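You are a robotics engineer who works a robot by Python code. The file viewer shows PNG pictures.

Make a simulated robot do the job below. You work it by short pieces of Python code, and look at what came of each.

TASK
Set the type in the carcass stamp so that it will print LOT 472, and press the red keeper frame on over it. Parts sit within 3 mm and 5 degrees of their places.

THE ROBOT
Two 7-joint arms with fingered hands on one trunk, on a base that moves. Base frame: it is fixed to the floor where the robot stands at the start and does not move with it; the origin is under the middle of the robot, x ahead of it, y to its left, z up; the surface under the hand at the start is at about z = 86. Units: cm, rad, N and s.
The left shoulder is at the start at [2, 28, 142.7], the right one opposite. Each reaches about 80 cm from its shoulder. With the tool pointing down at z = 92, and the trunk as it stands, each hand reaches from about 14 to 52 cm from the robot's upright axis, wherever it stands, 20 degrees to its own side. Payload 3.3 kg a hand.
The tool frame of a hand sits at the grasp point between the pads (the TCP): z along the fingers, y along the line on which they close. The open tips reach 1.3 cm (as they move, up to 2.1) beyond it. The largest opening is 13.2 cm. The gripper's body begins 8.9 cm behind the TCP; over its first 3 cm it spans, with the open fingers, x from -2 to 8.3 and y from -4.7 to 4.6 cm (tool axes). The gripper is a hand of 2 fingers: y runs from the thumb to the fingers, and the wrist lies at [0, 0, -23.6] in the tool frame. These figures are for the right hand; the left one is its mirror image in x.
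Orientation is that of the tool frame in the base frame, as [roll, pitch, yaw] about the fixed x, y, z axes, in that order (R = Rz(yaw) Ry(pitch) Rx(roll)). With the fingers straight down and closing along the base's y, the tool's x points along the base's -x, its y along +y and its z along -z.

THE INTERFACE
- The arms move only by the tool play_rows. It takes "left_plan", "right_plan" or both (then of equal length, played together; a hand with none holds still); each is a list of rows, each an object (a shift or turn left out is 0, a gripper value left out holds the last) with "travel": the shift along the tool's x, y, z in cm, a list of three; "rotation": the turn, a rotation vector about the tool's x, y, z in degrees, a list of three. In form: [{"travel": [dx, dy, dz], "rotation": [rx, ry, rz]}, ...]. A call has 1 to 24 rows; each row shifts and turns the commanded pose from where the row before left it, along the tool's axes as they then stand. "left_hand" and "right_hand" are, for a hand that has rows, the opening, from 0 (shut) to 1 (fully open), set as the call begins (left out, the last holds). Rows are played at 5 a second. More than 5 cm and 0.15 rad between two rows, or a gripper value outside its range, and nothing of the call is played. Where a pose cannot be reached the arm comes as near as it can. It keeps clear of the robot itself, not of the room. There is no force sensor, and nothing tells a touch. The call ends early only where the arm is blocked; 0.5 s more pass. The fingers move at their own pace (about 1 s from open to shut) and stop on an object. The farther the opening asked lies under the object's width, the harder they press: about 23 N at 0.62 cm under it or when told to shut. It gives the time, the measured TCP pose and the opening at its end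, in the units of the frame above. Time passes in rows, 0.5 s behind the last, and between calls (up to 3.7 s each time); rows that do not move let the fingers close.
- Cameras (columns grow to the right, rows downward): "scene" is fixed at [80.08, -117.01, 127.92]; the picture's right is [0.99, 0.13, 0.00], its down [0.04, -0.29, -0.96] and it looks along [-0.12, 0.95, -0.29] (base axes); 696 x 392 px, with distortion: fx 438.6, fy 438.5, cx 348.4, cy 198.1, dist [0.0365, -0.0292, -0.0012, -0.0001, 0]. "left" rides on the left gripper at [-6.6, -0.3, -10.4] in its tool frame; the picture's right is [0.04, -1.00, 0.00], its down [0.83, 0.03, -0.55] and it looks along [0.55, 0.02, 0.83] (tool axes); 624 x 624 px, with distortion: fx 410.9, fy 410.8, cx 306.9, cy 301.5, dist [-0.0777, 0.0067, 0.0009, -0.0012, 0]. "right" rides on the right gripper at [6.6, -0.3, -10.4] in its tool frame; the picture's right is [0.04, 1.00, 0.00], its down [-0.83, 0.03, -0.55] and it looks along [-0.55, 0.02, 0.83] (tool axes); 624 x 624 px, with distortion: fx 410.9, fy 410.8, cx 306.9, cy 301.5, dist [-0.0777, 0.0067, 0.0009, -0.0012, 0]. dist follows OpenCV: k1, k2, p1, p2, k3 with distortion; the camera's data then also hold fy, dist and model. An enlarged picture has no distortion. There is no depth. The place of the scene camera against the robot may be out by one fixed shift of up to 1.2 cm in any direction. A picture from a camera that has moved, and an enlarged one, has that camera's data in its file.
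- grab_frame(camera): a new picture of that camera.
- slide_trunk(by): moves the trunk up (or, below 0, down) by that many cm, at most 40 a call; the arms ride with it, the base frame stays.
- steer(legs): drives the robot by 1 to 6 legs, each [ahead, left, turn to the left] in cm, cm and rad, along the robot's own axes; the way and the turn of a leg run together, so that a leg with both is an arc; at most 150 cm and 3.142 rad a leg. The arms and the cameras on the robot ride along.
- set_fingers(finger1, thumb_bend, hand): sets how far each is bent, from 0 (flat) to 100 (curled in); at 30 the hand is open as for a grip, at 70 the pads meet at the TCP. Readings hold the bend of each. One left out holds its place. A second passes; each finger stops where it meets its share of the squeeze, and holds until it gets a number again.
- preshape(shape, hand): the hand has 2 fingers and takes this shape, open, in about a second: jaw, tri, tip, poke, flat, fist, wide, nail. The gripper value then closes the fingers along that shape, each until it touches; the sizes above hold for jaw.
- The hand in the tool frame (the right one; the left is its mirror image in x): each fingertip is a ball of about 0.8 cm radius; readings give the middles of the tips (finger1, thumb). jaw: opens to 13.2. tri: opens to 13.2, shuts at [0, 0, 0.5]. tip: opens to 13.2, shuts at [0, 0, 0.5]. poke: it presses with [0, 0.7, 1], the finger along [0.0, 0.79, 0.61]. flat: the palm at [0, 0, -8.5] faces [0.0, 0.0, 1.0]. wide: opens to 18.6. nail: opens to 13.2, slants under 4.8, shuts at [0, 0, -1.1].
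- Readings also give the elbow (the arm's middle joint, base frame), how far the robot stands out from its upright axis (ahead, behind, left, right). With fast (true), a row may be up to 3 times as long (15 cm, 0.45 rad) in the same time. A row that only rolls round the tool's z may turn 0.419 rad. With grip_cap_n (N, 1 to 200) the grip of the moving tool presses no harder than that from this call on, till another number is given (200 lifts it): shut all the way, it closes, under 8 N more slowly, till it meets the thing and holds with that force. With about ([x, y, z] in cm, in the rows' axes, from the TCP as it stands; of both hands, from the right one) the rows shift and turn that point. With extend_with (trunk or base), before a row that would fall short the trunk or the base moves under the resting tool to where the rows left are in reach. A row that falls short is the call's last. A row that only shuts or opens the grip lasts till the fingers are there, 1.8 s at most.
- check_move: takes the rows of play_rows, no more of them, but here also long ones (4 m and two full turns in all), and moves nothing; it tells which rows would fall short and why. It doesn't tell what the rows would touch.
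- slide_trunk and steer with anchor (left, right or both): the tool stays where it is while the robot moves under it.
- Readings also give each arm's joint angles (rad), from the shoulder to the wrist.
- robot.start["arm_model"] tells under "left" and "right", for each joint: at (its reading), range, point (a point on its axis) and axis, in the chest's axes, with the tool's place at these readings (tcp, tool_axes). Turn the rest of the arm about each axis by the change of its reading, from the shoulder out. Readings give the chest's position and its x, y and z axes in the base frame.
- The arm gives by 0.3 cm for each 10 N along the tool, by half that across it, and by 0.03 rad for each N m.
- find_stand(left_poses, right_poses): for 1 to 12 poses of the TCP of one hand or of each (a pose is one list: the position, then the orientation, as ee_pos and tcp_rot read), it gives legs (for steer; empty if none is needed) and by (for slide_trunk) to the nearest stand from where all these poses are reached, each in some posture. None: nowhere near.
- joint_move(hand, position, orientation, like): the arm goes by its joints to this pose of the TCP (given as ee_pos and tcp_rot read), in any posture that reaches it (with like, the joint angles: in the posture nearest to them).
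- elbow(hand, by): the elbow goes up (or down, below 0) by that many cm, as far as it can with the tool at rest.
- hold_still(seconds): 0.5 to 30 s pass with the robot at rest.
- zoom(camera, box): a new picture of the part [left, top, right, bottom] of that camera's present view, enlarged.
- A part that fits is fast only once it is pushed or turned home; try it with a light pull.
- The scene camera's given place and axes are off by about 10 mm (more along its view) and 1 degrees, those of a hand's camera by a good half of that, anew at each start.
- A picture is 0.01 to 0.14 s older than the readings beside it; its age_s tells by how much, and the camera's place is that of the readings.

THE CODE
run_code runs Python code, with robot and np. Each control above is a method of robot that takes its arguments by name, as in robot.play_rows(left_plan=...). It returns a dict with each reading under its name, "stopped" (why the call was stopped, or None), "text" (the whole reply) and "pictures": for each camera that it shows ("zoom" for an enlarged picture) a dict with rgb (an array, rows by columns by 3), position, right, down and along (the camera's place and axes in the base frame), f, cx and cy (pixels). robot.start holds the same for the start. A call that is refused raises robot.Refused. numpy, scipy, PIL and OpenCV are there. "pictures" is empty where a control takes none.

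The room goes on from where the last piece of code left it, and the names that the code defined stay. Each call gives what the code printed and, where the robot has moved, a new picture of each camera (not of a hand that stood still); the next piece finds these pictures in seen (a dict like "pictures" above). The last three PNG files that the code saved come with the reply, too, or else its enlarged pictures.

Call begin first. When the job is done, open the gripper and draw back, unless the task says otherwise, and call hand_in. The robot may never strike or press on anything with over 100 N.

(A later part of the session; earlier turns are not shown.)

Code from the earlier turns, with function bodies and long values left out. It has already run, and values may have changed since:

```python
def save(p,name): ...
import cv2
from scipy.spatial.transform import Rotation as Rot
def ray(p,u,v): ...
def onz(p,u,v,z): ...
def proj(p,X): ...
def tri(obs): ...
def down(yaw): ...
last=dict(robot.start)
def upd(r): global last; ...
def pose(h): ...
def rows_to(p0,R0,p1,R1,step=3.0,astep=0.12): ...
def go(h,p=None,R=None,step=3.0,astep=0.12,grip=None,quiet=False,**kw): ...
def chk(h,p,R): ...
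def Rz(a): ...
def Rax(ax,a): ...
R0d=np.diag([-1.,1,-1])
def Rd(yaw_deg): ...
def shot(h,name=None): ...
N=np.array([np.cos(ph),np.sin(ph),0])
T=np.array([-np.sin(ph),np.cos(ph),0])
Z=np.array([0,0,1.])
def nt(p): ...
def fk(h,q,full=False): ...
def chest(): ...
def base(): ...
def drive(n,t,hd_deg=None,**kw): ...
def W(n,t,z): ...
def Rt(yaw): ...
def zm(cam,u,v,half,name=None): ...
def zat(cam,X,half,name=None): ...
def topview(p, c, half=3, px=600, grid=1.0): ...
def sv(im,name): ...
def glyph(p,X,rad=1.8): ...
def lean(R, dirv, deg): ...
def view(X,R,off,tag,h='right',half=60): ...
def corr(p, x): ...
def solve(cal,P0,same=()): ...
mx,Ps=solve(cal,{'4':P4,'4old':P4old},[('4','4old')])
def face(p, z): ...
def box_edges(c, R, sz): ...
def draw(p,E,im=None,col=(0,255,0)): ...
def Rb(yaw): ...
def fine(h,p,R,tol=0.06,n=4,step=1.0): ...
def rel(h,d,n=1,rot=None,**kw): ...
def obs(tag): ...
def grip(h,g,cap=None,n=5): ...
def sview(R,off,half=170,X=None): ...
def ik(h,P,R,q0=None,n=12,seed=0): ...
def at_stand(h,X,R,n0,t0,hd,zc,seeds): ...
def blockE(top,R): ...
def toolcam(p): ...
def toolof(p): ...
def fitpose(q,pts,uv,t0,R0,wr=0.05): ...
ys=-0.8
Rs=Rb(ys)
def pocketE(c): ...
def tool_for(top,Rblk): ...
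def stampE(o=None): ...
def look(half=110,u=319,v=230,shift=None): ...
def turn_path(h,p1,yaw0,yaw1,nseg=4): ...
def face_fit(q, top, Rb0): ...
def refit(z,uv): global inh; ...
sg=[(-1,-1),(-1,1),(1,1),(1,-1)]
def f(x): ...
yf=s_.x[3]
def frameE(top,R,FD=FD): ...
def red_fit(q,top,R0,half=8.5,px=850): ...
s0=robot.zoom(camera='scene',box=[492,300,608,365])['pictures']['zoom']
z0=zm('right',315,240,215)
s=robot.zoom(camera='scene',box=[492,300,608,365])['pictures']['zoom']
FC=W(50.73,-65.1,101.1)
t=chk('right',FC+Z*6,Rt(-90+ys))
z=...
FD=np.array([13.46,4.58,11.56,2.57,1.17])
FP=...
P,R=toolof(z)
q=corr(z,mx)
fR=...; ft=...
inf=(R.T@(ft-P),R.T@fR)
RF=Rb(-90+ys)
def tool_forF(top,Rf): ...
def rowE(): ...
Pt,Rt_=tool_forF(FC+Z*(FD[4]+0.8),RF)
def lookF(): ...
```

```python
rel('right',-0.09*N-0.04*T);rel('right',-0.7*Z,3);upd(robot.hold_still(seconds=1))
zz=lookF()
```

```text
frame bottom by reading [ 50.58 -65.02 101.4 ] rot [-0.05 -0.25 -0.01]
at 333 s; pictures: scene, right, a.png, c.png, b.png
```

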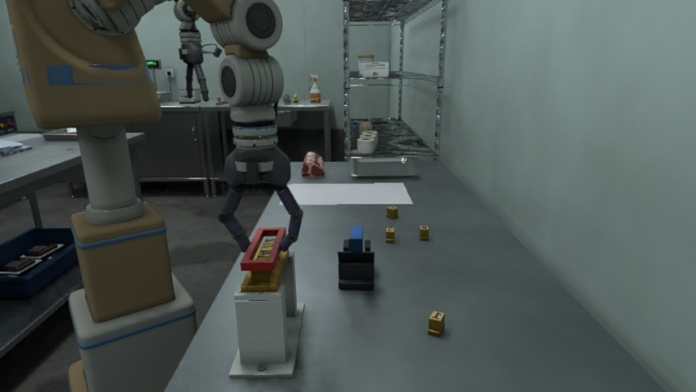

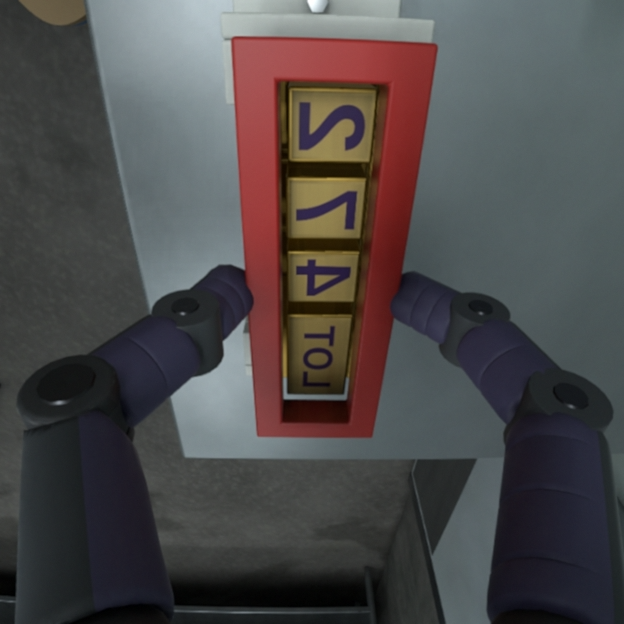

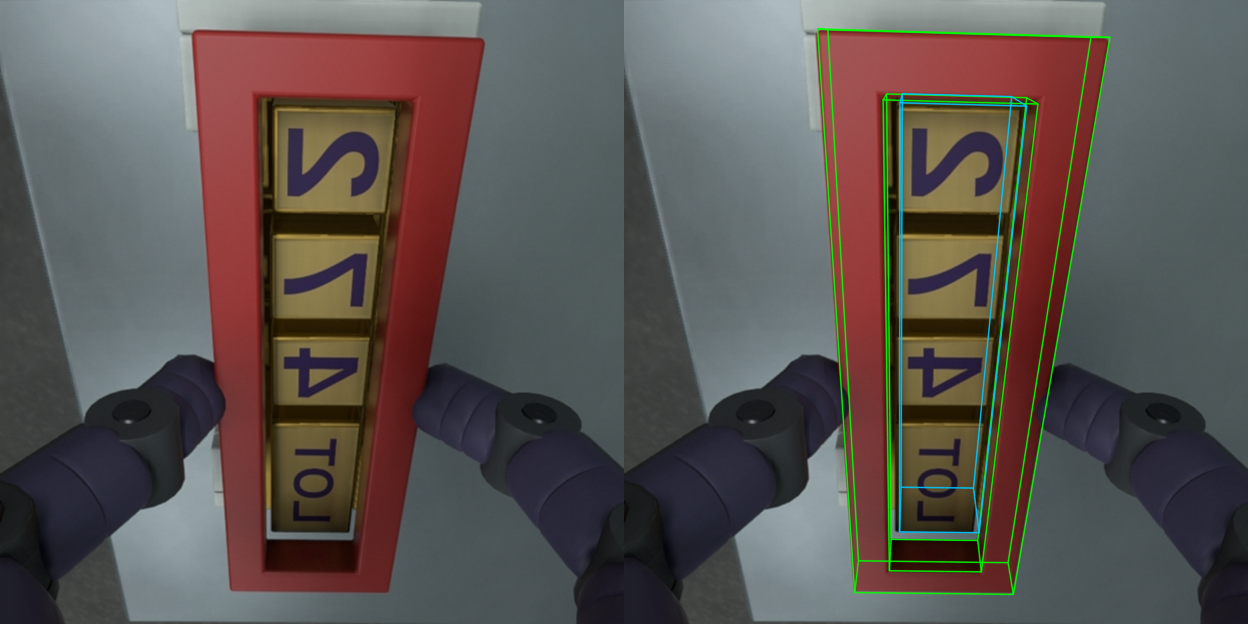

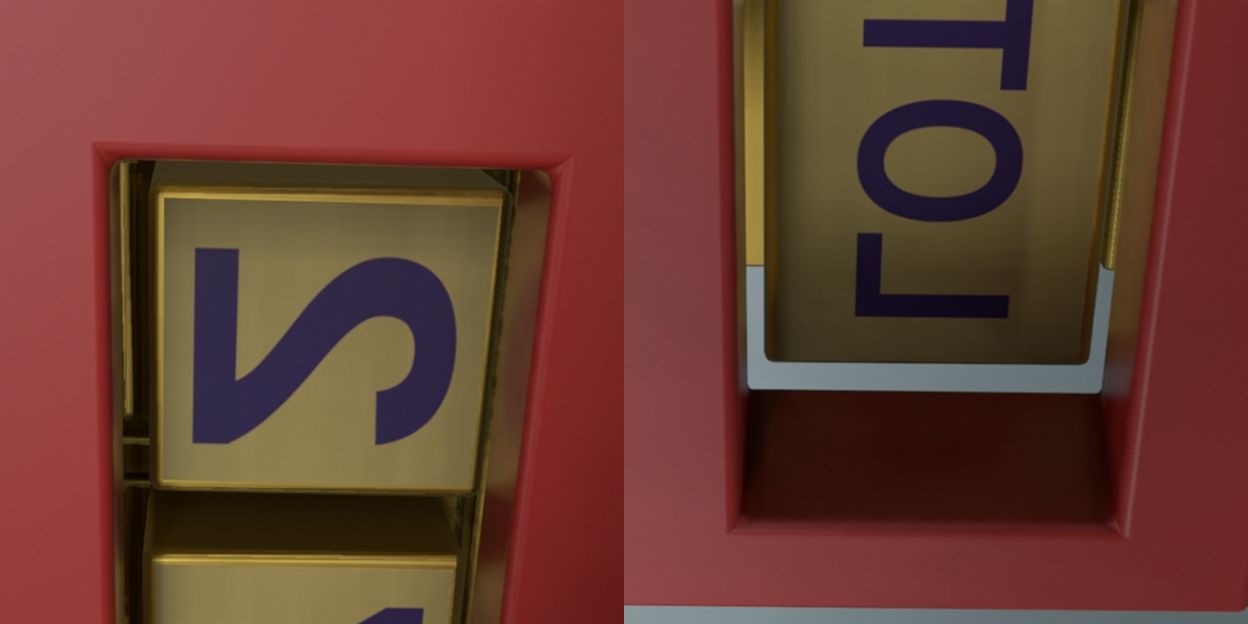

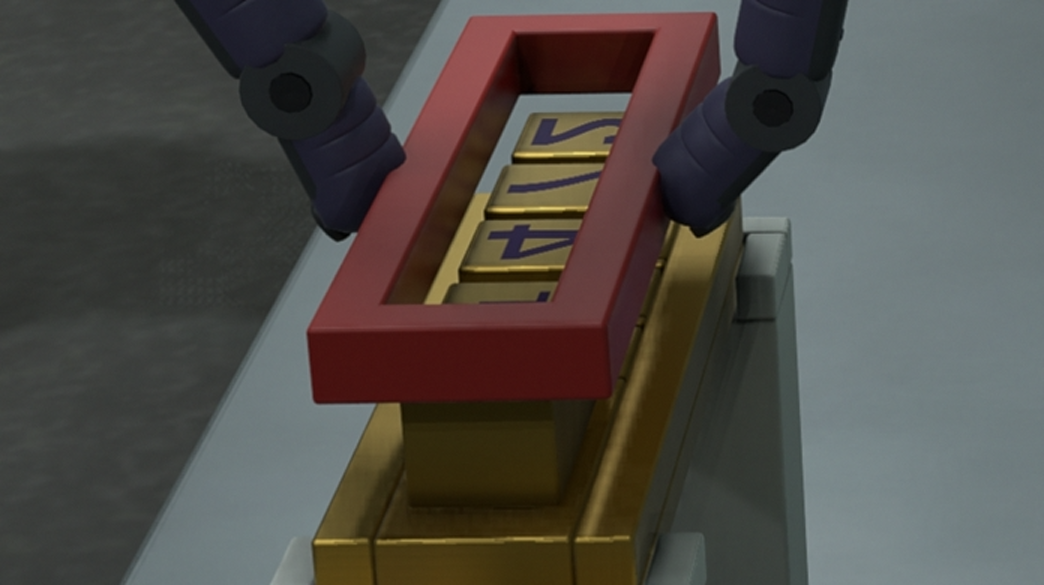

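```python
rel('right',0.05*N-0.12*T,1,rot=[0,0,-0.25]);rel('right',-0.2*Z,2);upd(robot.hold_still(seconds=1))
zz=lookF()
```

```text
frame bottom by reading [ 50.73 -65.1  101.25] rot [-0.05 -0.27 -0.01]
at 335 s; pictures: scene, a.png, c.png, b.png
```

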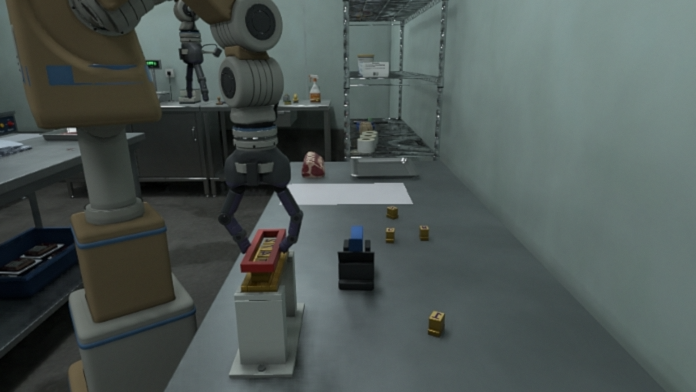

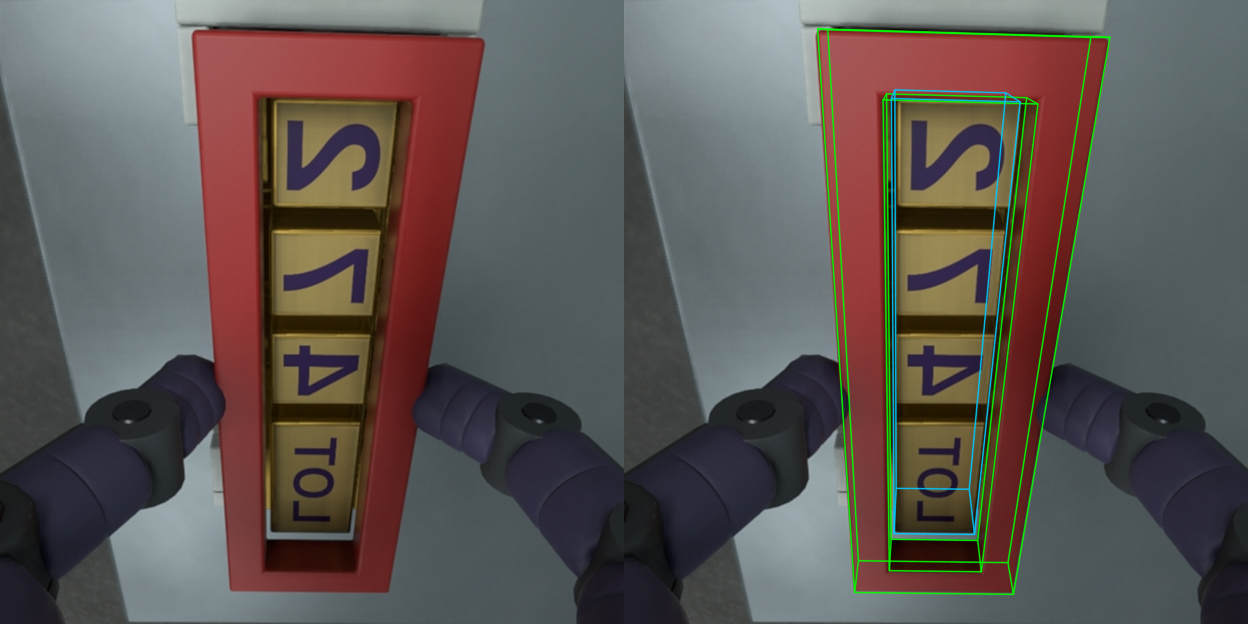

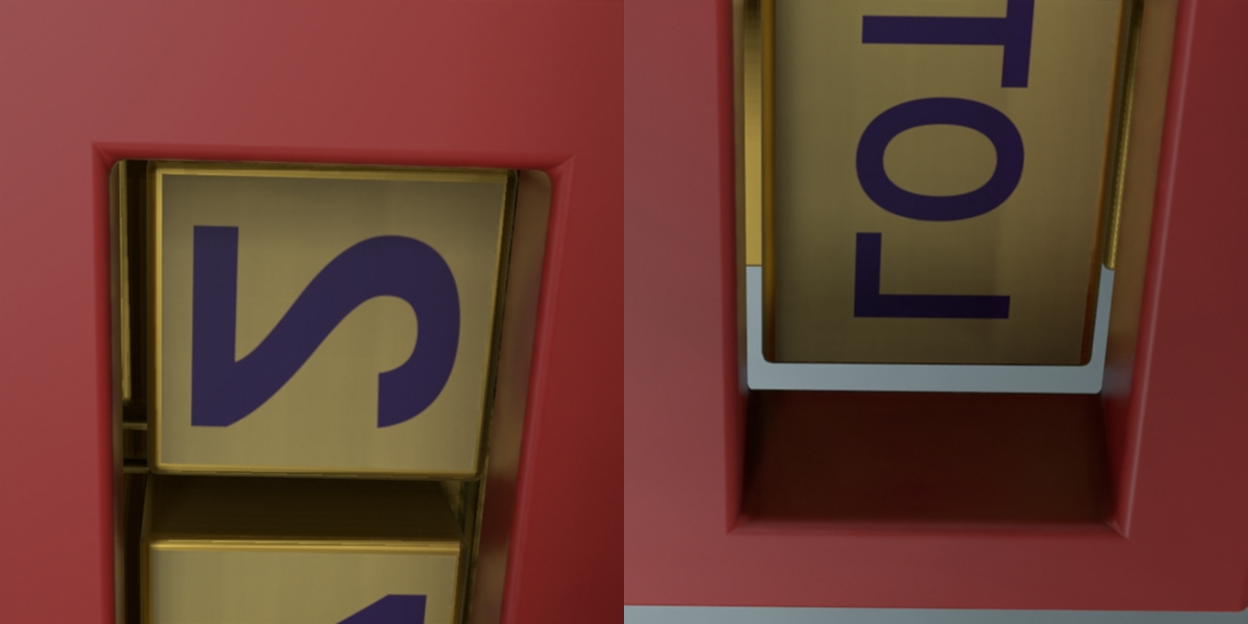

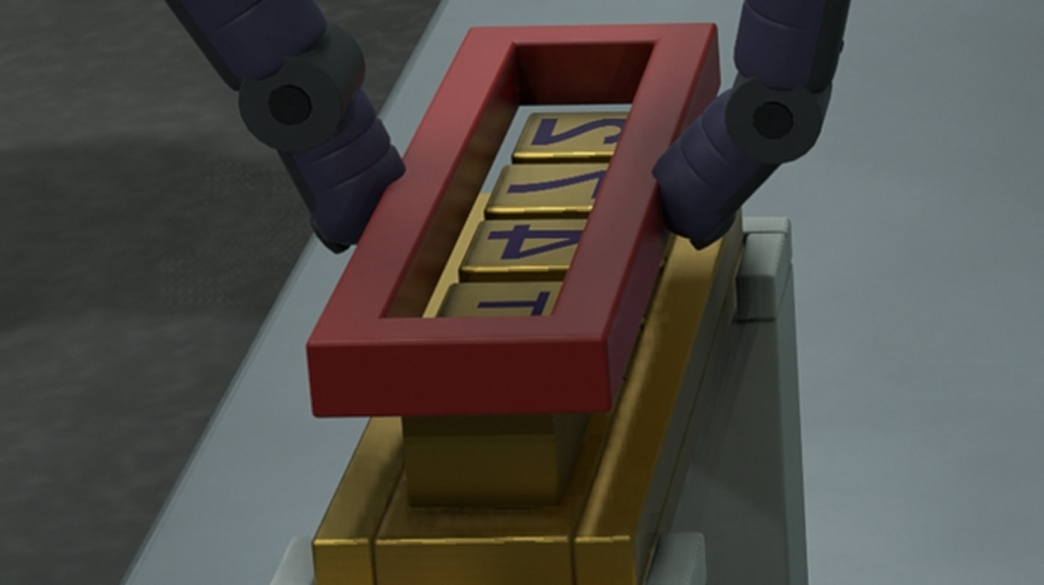

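```python
rel('right',0.05*N+0.02*T,1,rot=[0,0,-0.15]);rel('right',-0.55*Z,4);upd(robot.hold_still(seconds=1))
zz=lookF()
```

```text
frame bottom by reading [ 50.78 -65.21 100.58] rot [-0.14 -0.12 -0.43]
at 338 s; pictures: scene, right, a.png, c.png, b.png
```

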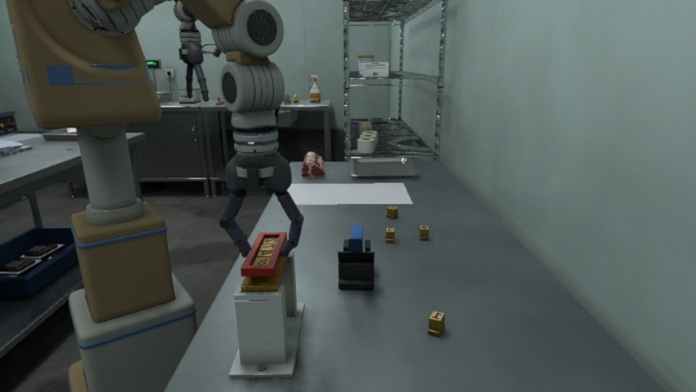

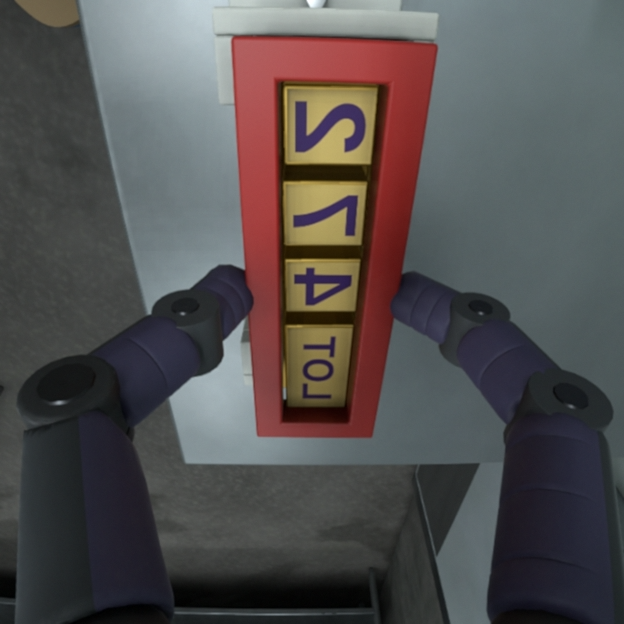

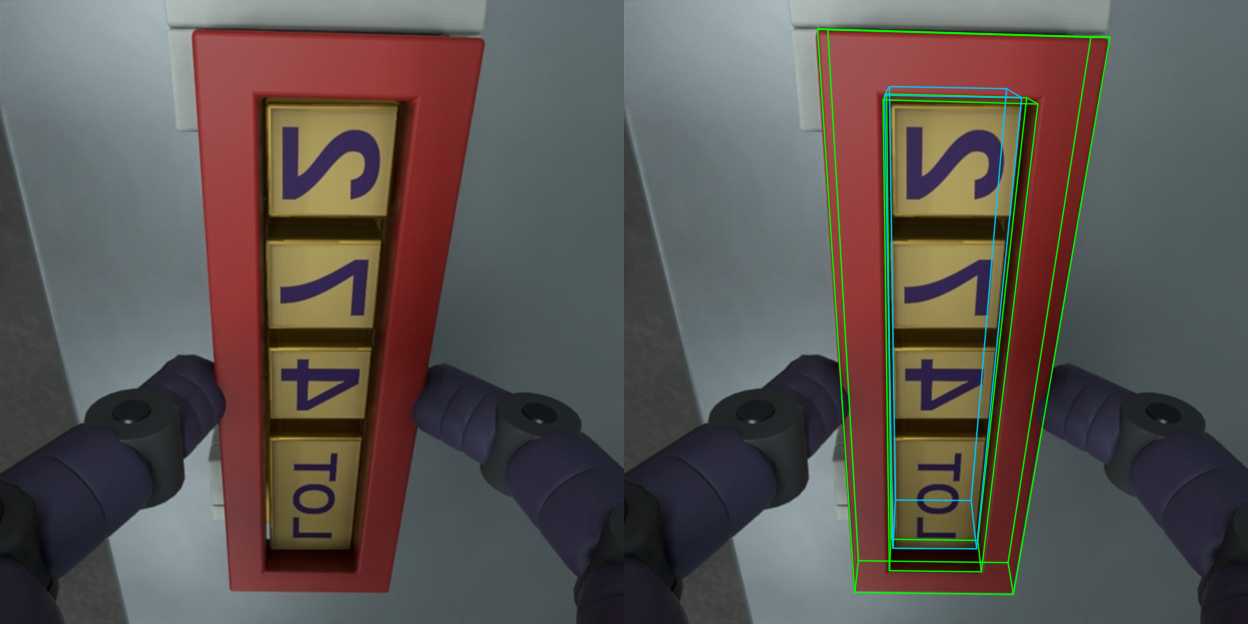

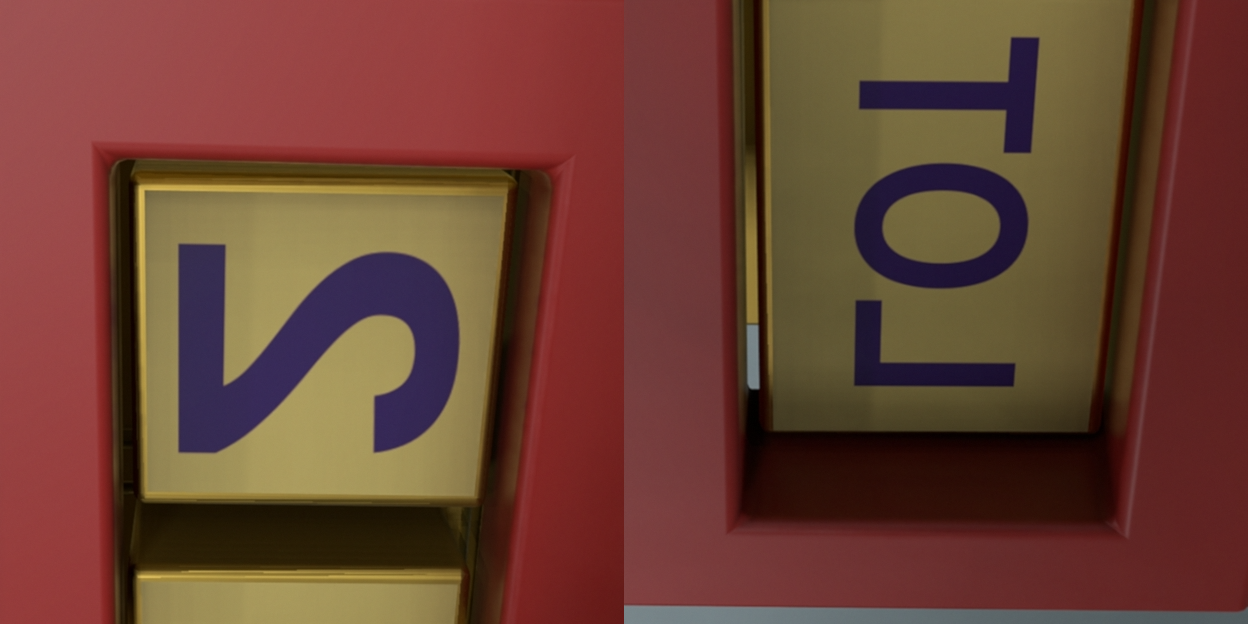

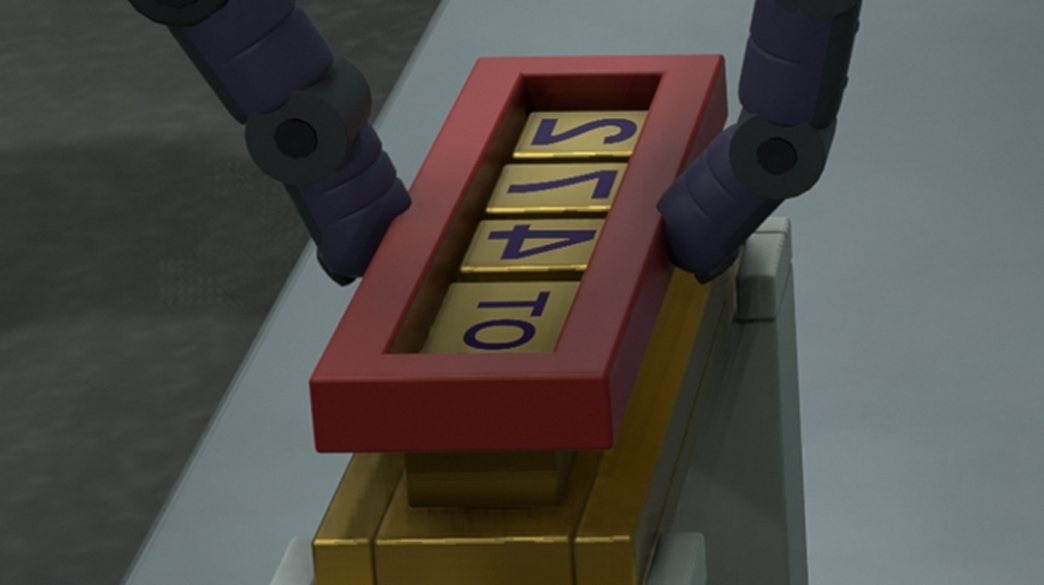

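```python
rel('right',-1.0*Z,6);upd(robot.hold_still(seconds=1))
zz=lookF()
```

```text
frame bottom by reading [ 50.82 -65.09  99.57] rot [-0.08 -0.15 -0.52]
at 340 s; pictures: scene, right, a.png, c.png, b.png
```

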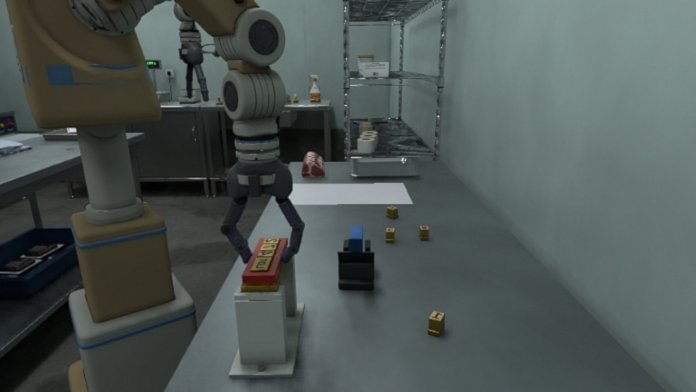

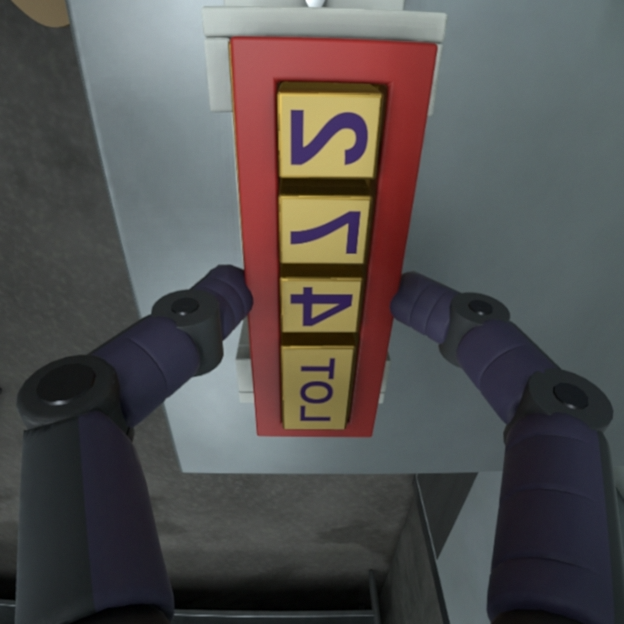

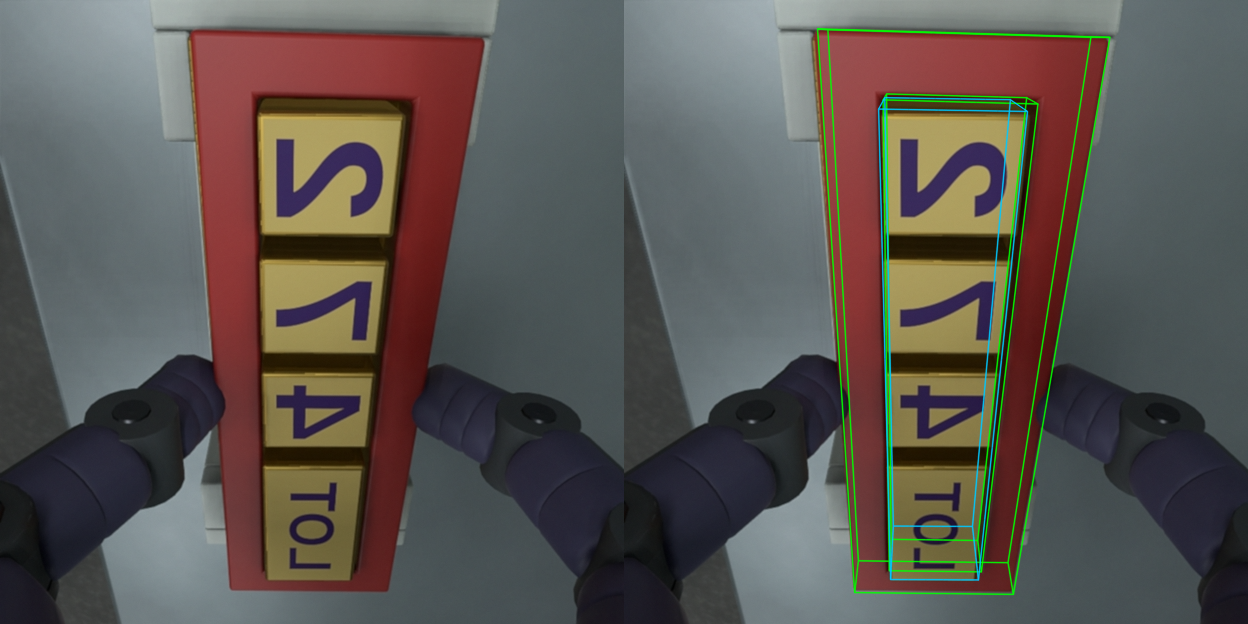

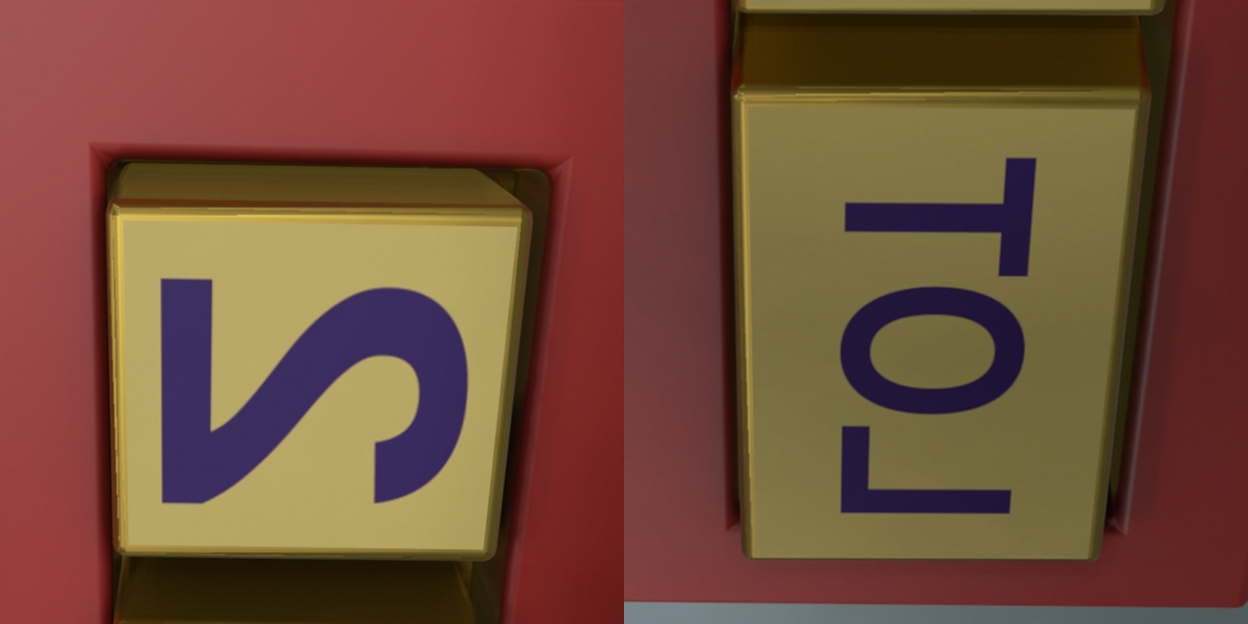

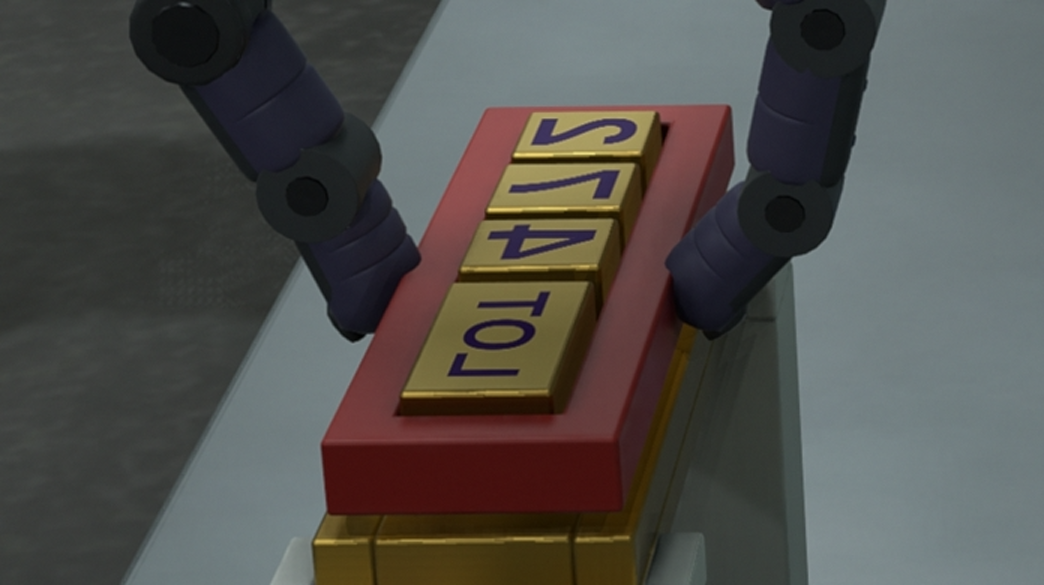

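```python
rel('right',-0.06*N-0.2*Z,2);rel('right',-0.3*Z,3);upd(robot.hold_still(seconds=1))
zz=lookF()
```

```text
frame bottom by reading [ 50.82 -65.17  99.23] rot [-0.21 -0.12 -0.54]
at 343 s; pictures: scene, right, a.png, c.png, b.png
```

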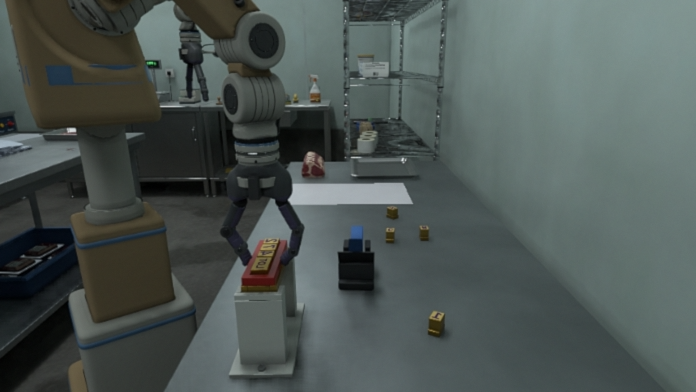

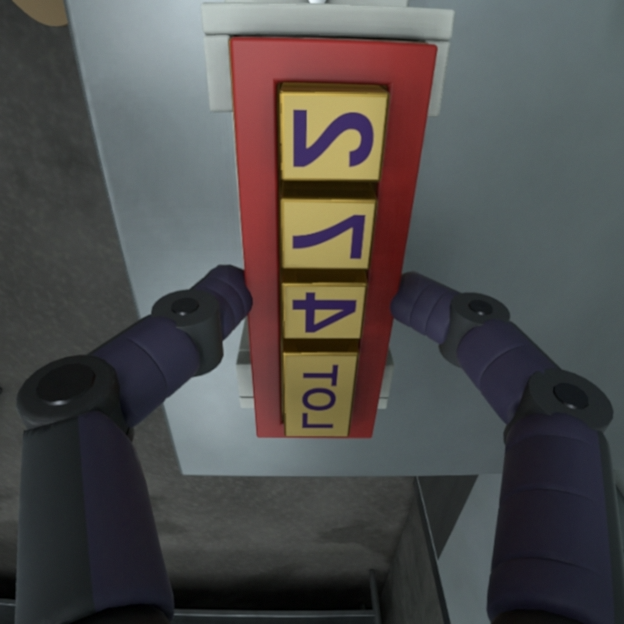

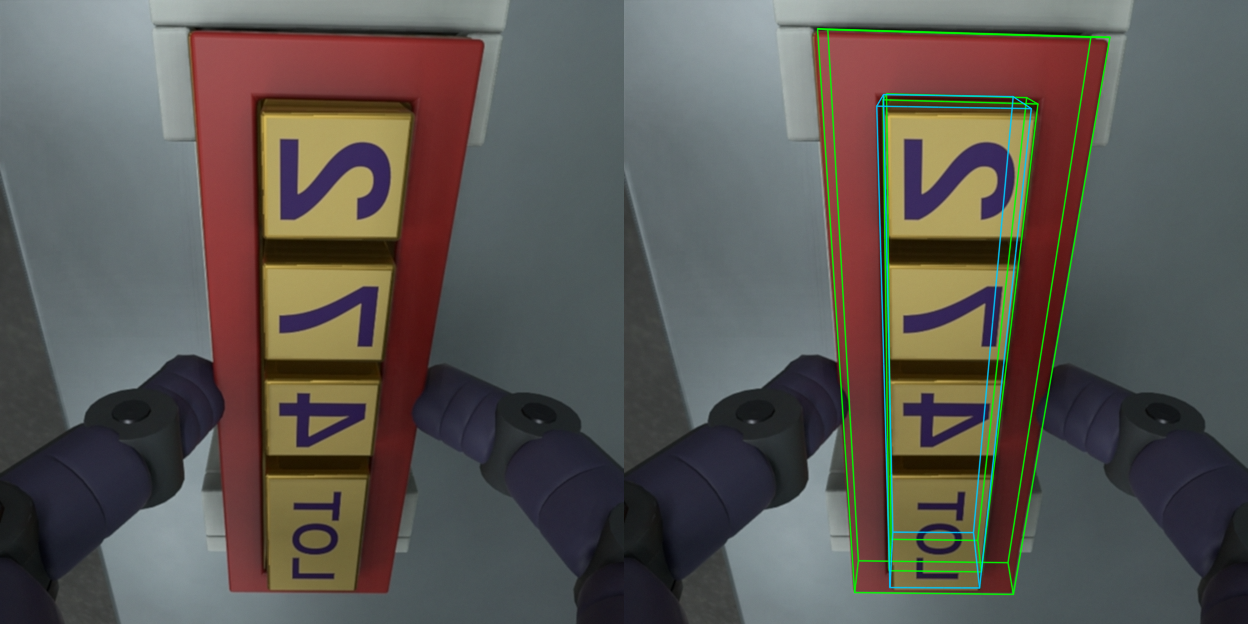

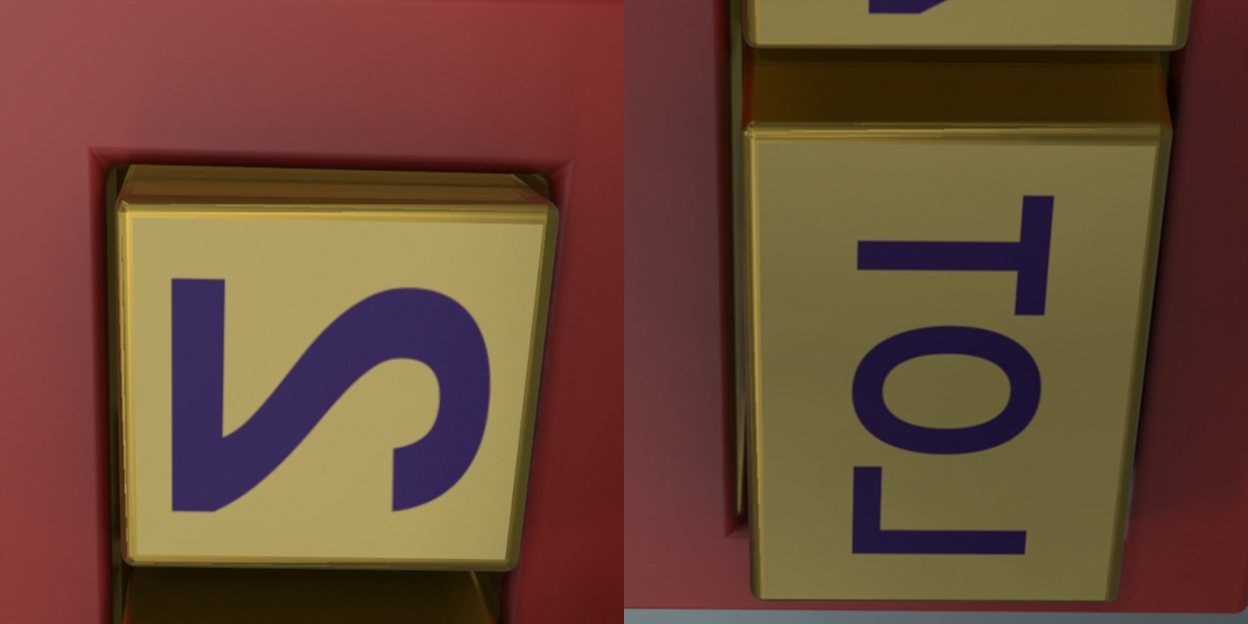

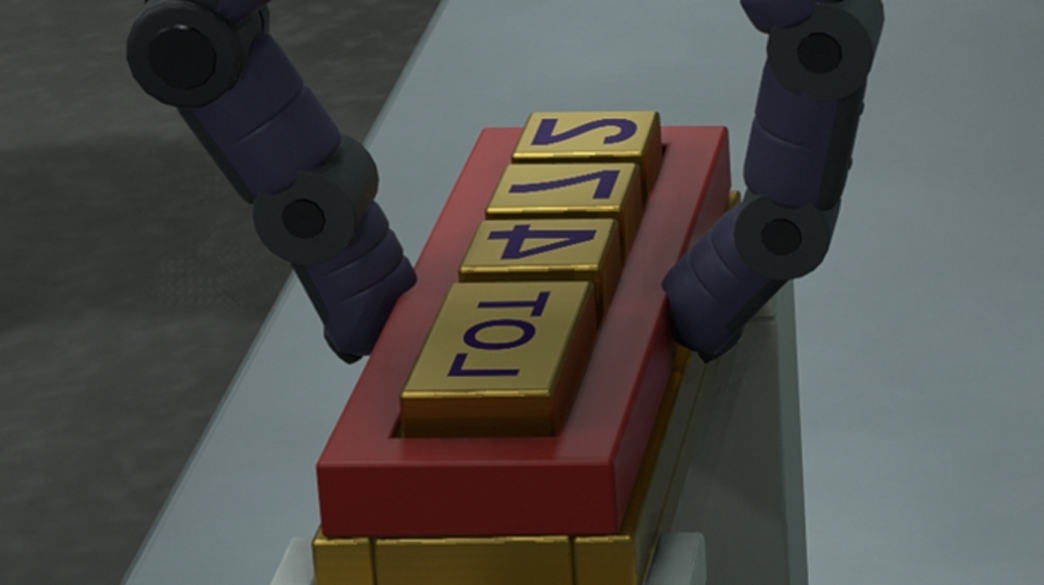

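```python
def sc(): return robot.zoom(camera='scene',box=[222,240,300,300])['pictures']['zoom']['rgb']
ims=[sc()]
grip('right',0.0,cap=200,n=3)
for i in range(3):
    rel('right',-0.25*Z,2);upd(robot.hold_still(seconds=0.6));ims.append(sc())
    z=zm('right',315,240,215);print(nt(toolof(z)[0]),nt(pose('right')[0]),last['right_finger_gap'],last['right_fingertips'])
sv(np.vstack([np.hstack(ims[:2]),np.hstack(ims[2:])]),'a.png')
```

```text
gap 4.04 [[0.01, 2.89, 0.4], [0.01, -2.54, 0.44]]
[ 50.58 -65.14 100.35] [ 50.49 -65.28 100.32] 4.07 [[0.01, 2.89, 0.4], [0.01, -2.54, 0.44]]
[ 50.58 -65.13 100.31] [ 50.49 -65.27 100.27] 4.11 [[0.01, 2.89, 0.4], [0.01, -2.54, 0.44]]
[ 50.68 -65.27 100.29] [ 50.53 -65.35 100.13] 4.19 [[0.04, 2.96, 0.4], [0.01, -2.54, 0.44]]
at 347 s; pictures: scene, a.png
```

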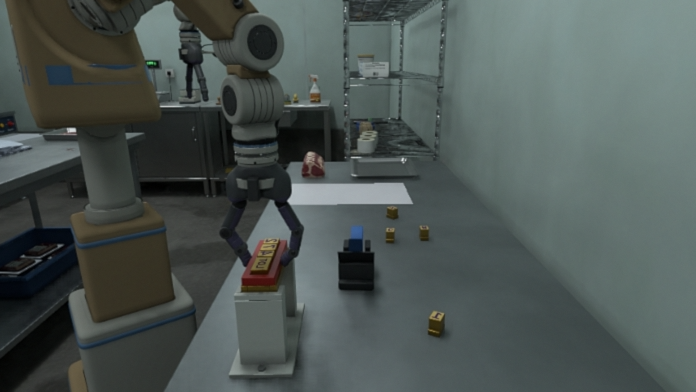

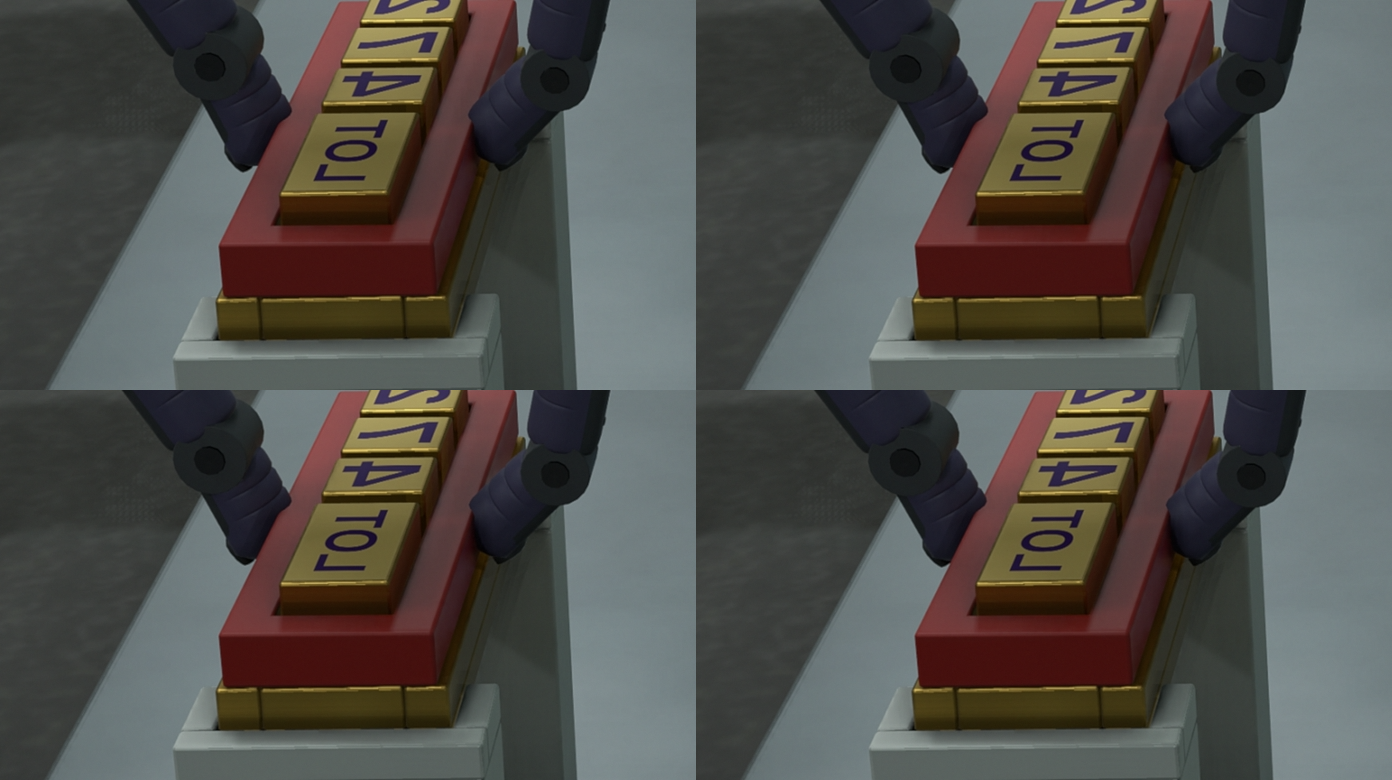

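```python
rel('right',0.75*Z,4);upd(robot.hold_still(seconds=0.6));ims=[sc()]
grip('right',0.0,cap=6,n=4)
for i in range(3):
    rel('right',0.15*Z,2);upd(robot.hold_still(seconds=0.6));ims.append(sc())
    z=zm('right',315,240,215);print(nt(toolof(z)[0]),last['right_finger_gap'])
sv(np.vstack([np.hstack(ims[:2]),np.hstack(ims[2:])]),'a.png')
```

```text
gap 4.13 [[0.01, 2.93, 0.51], [0.02, -2.76, 0.55]]
[ 50.66 -65.13 100.58] 4.16
[ 50.58 -65.2  100.53] 4.15
[ 50.55 -65.24 100.64] 4.14
at 353 s; pictures: scene, right, a.png
```

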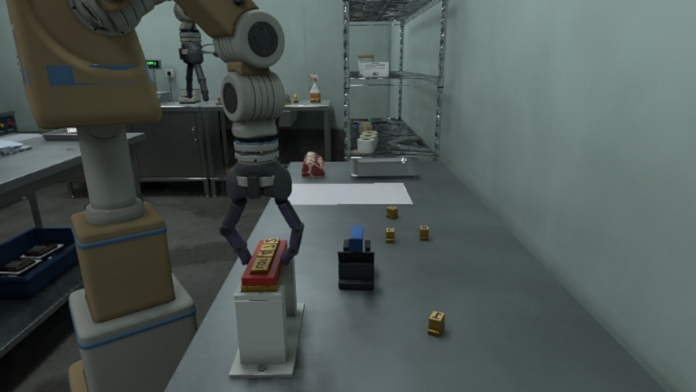

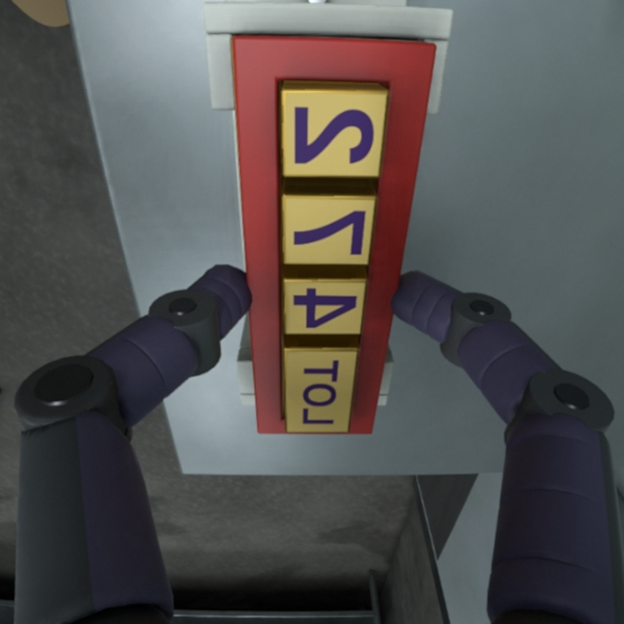

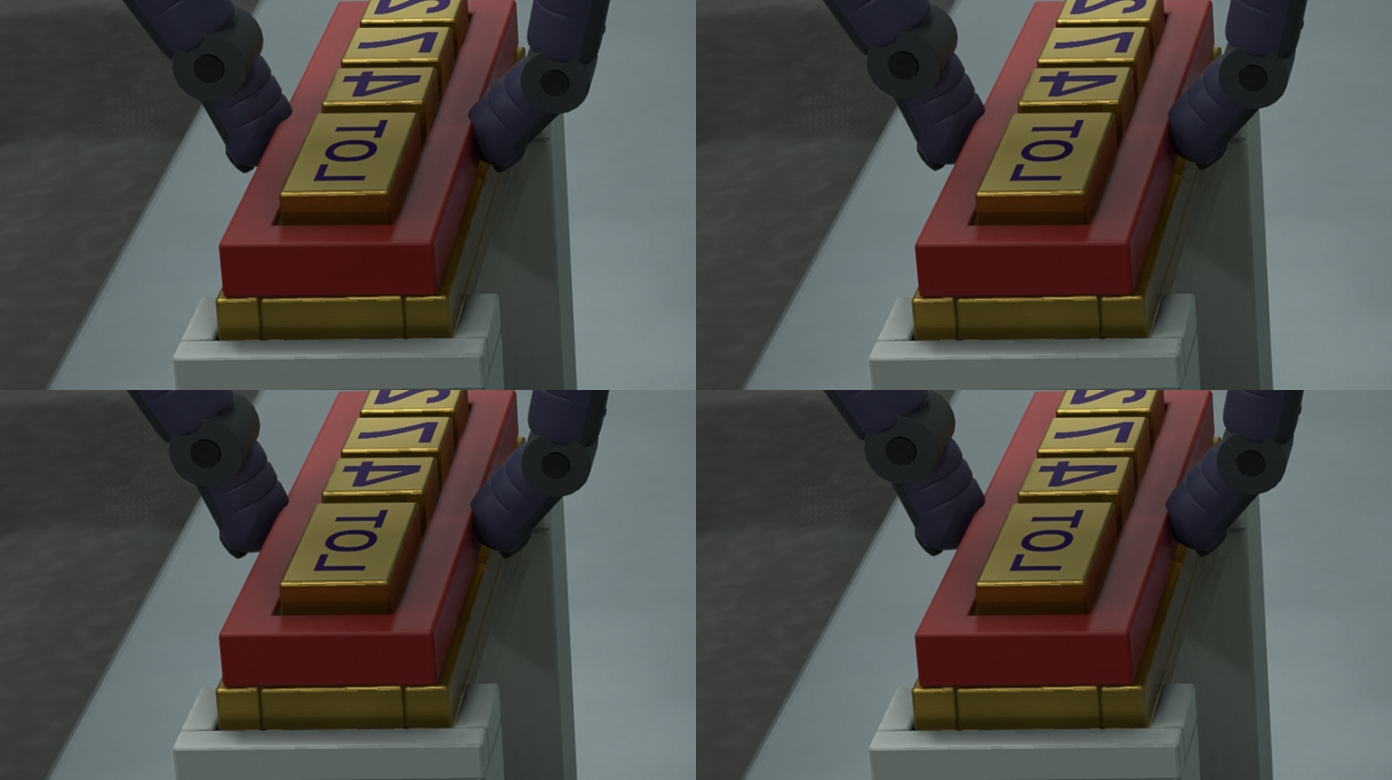

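```python
rel('right',-0.3*Z,2)
grip('right',0.55,cap=200,n=6)
rel('right',7*Z,6)
SC=FC;sviews=[]
a=sview(Rt(ys),(0,0,11),190)
b=sview(lean(Rt(ys),-N,20),(-6,0,8),170)
sv(np.hstack([x['rgb'] for x in (a,b) if x is not None]),'a.png')
sv(np.ascontiguousarray(topview(corr(a,mx),SC,8.5,px=850,grid=None)[220:630,::-1]),'b.png')
s=robot.zoom(camera='scene',box=[206,230,322,295])['pictures']['zoom'];sv(cv2.resize(s['rgb'],None,fx=1.5,fy=1.5,interpolation=cv2.INTER_CUBIC),'c.png')
```

```text
gap 7.31 [[-0.02, 4.45, 0.57], [-0.03, -4.46, 0.44]]
right at [ 59.05 -57.79 112.22] err [0.16 0.03 0.12] ang 0.59 gap 7.31
[ 0.5   2.23 -1.07  2.12 -0.89  0.27  0.78]
right at [ 50.61 -58.61 106.7 ] err [0.03 0.23 0.13] ang 0.20 gap 7.31
[ 0.78  2.44 -2.01  2.51 -0.13 -0.37  0.28]
at 363 s; pictures: scene, right, a.png, b.png, c.png
```

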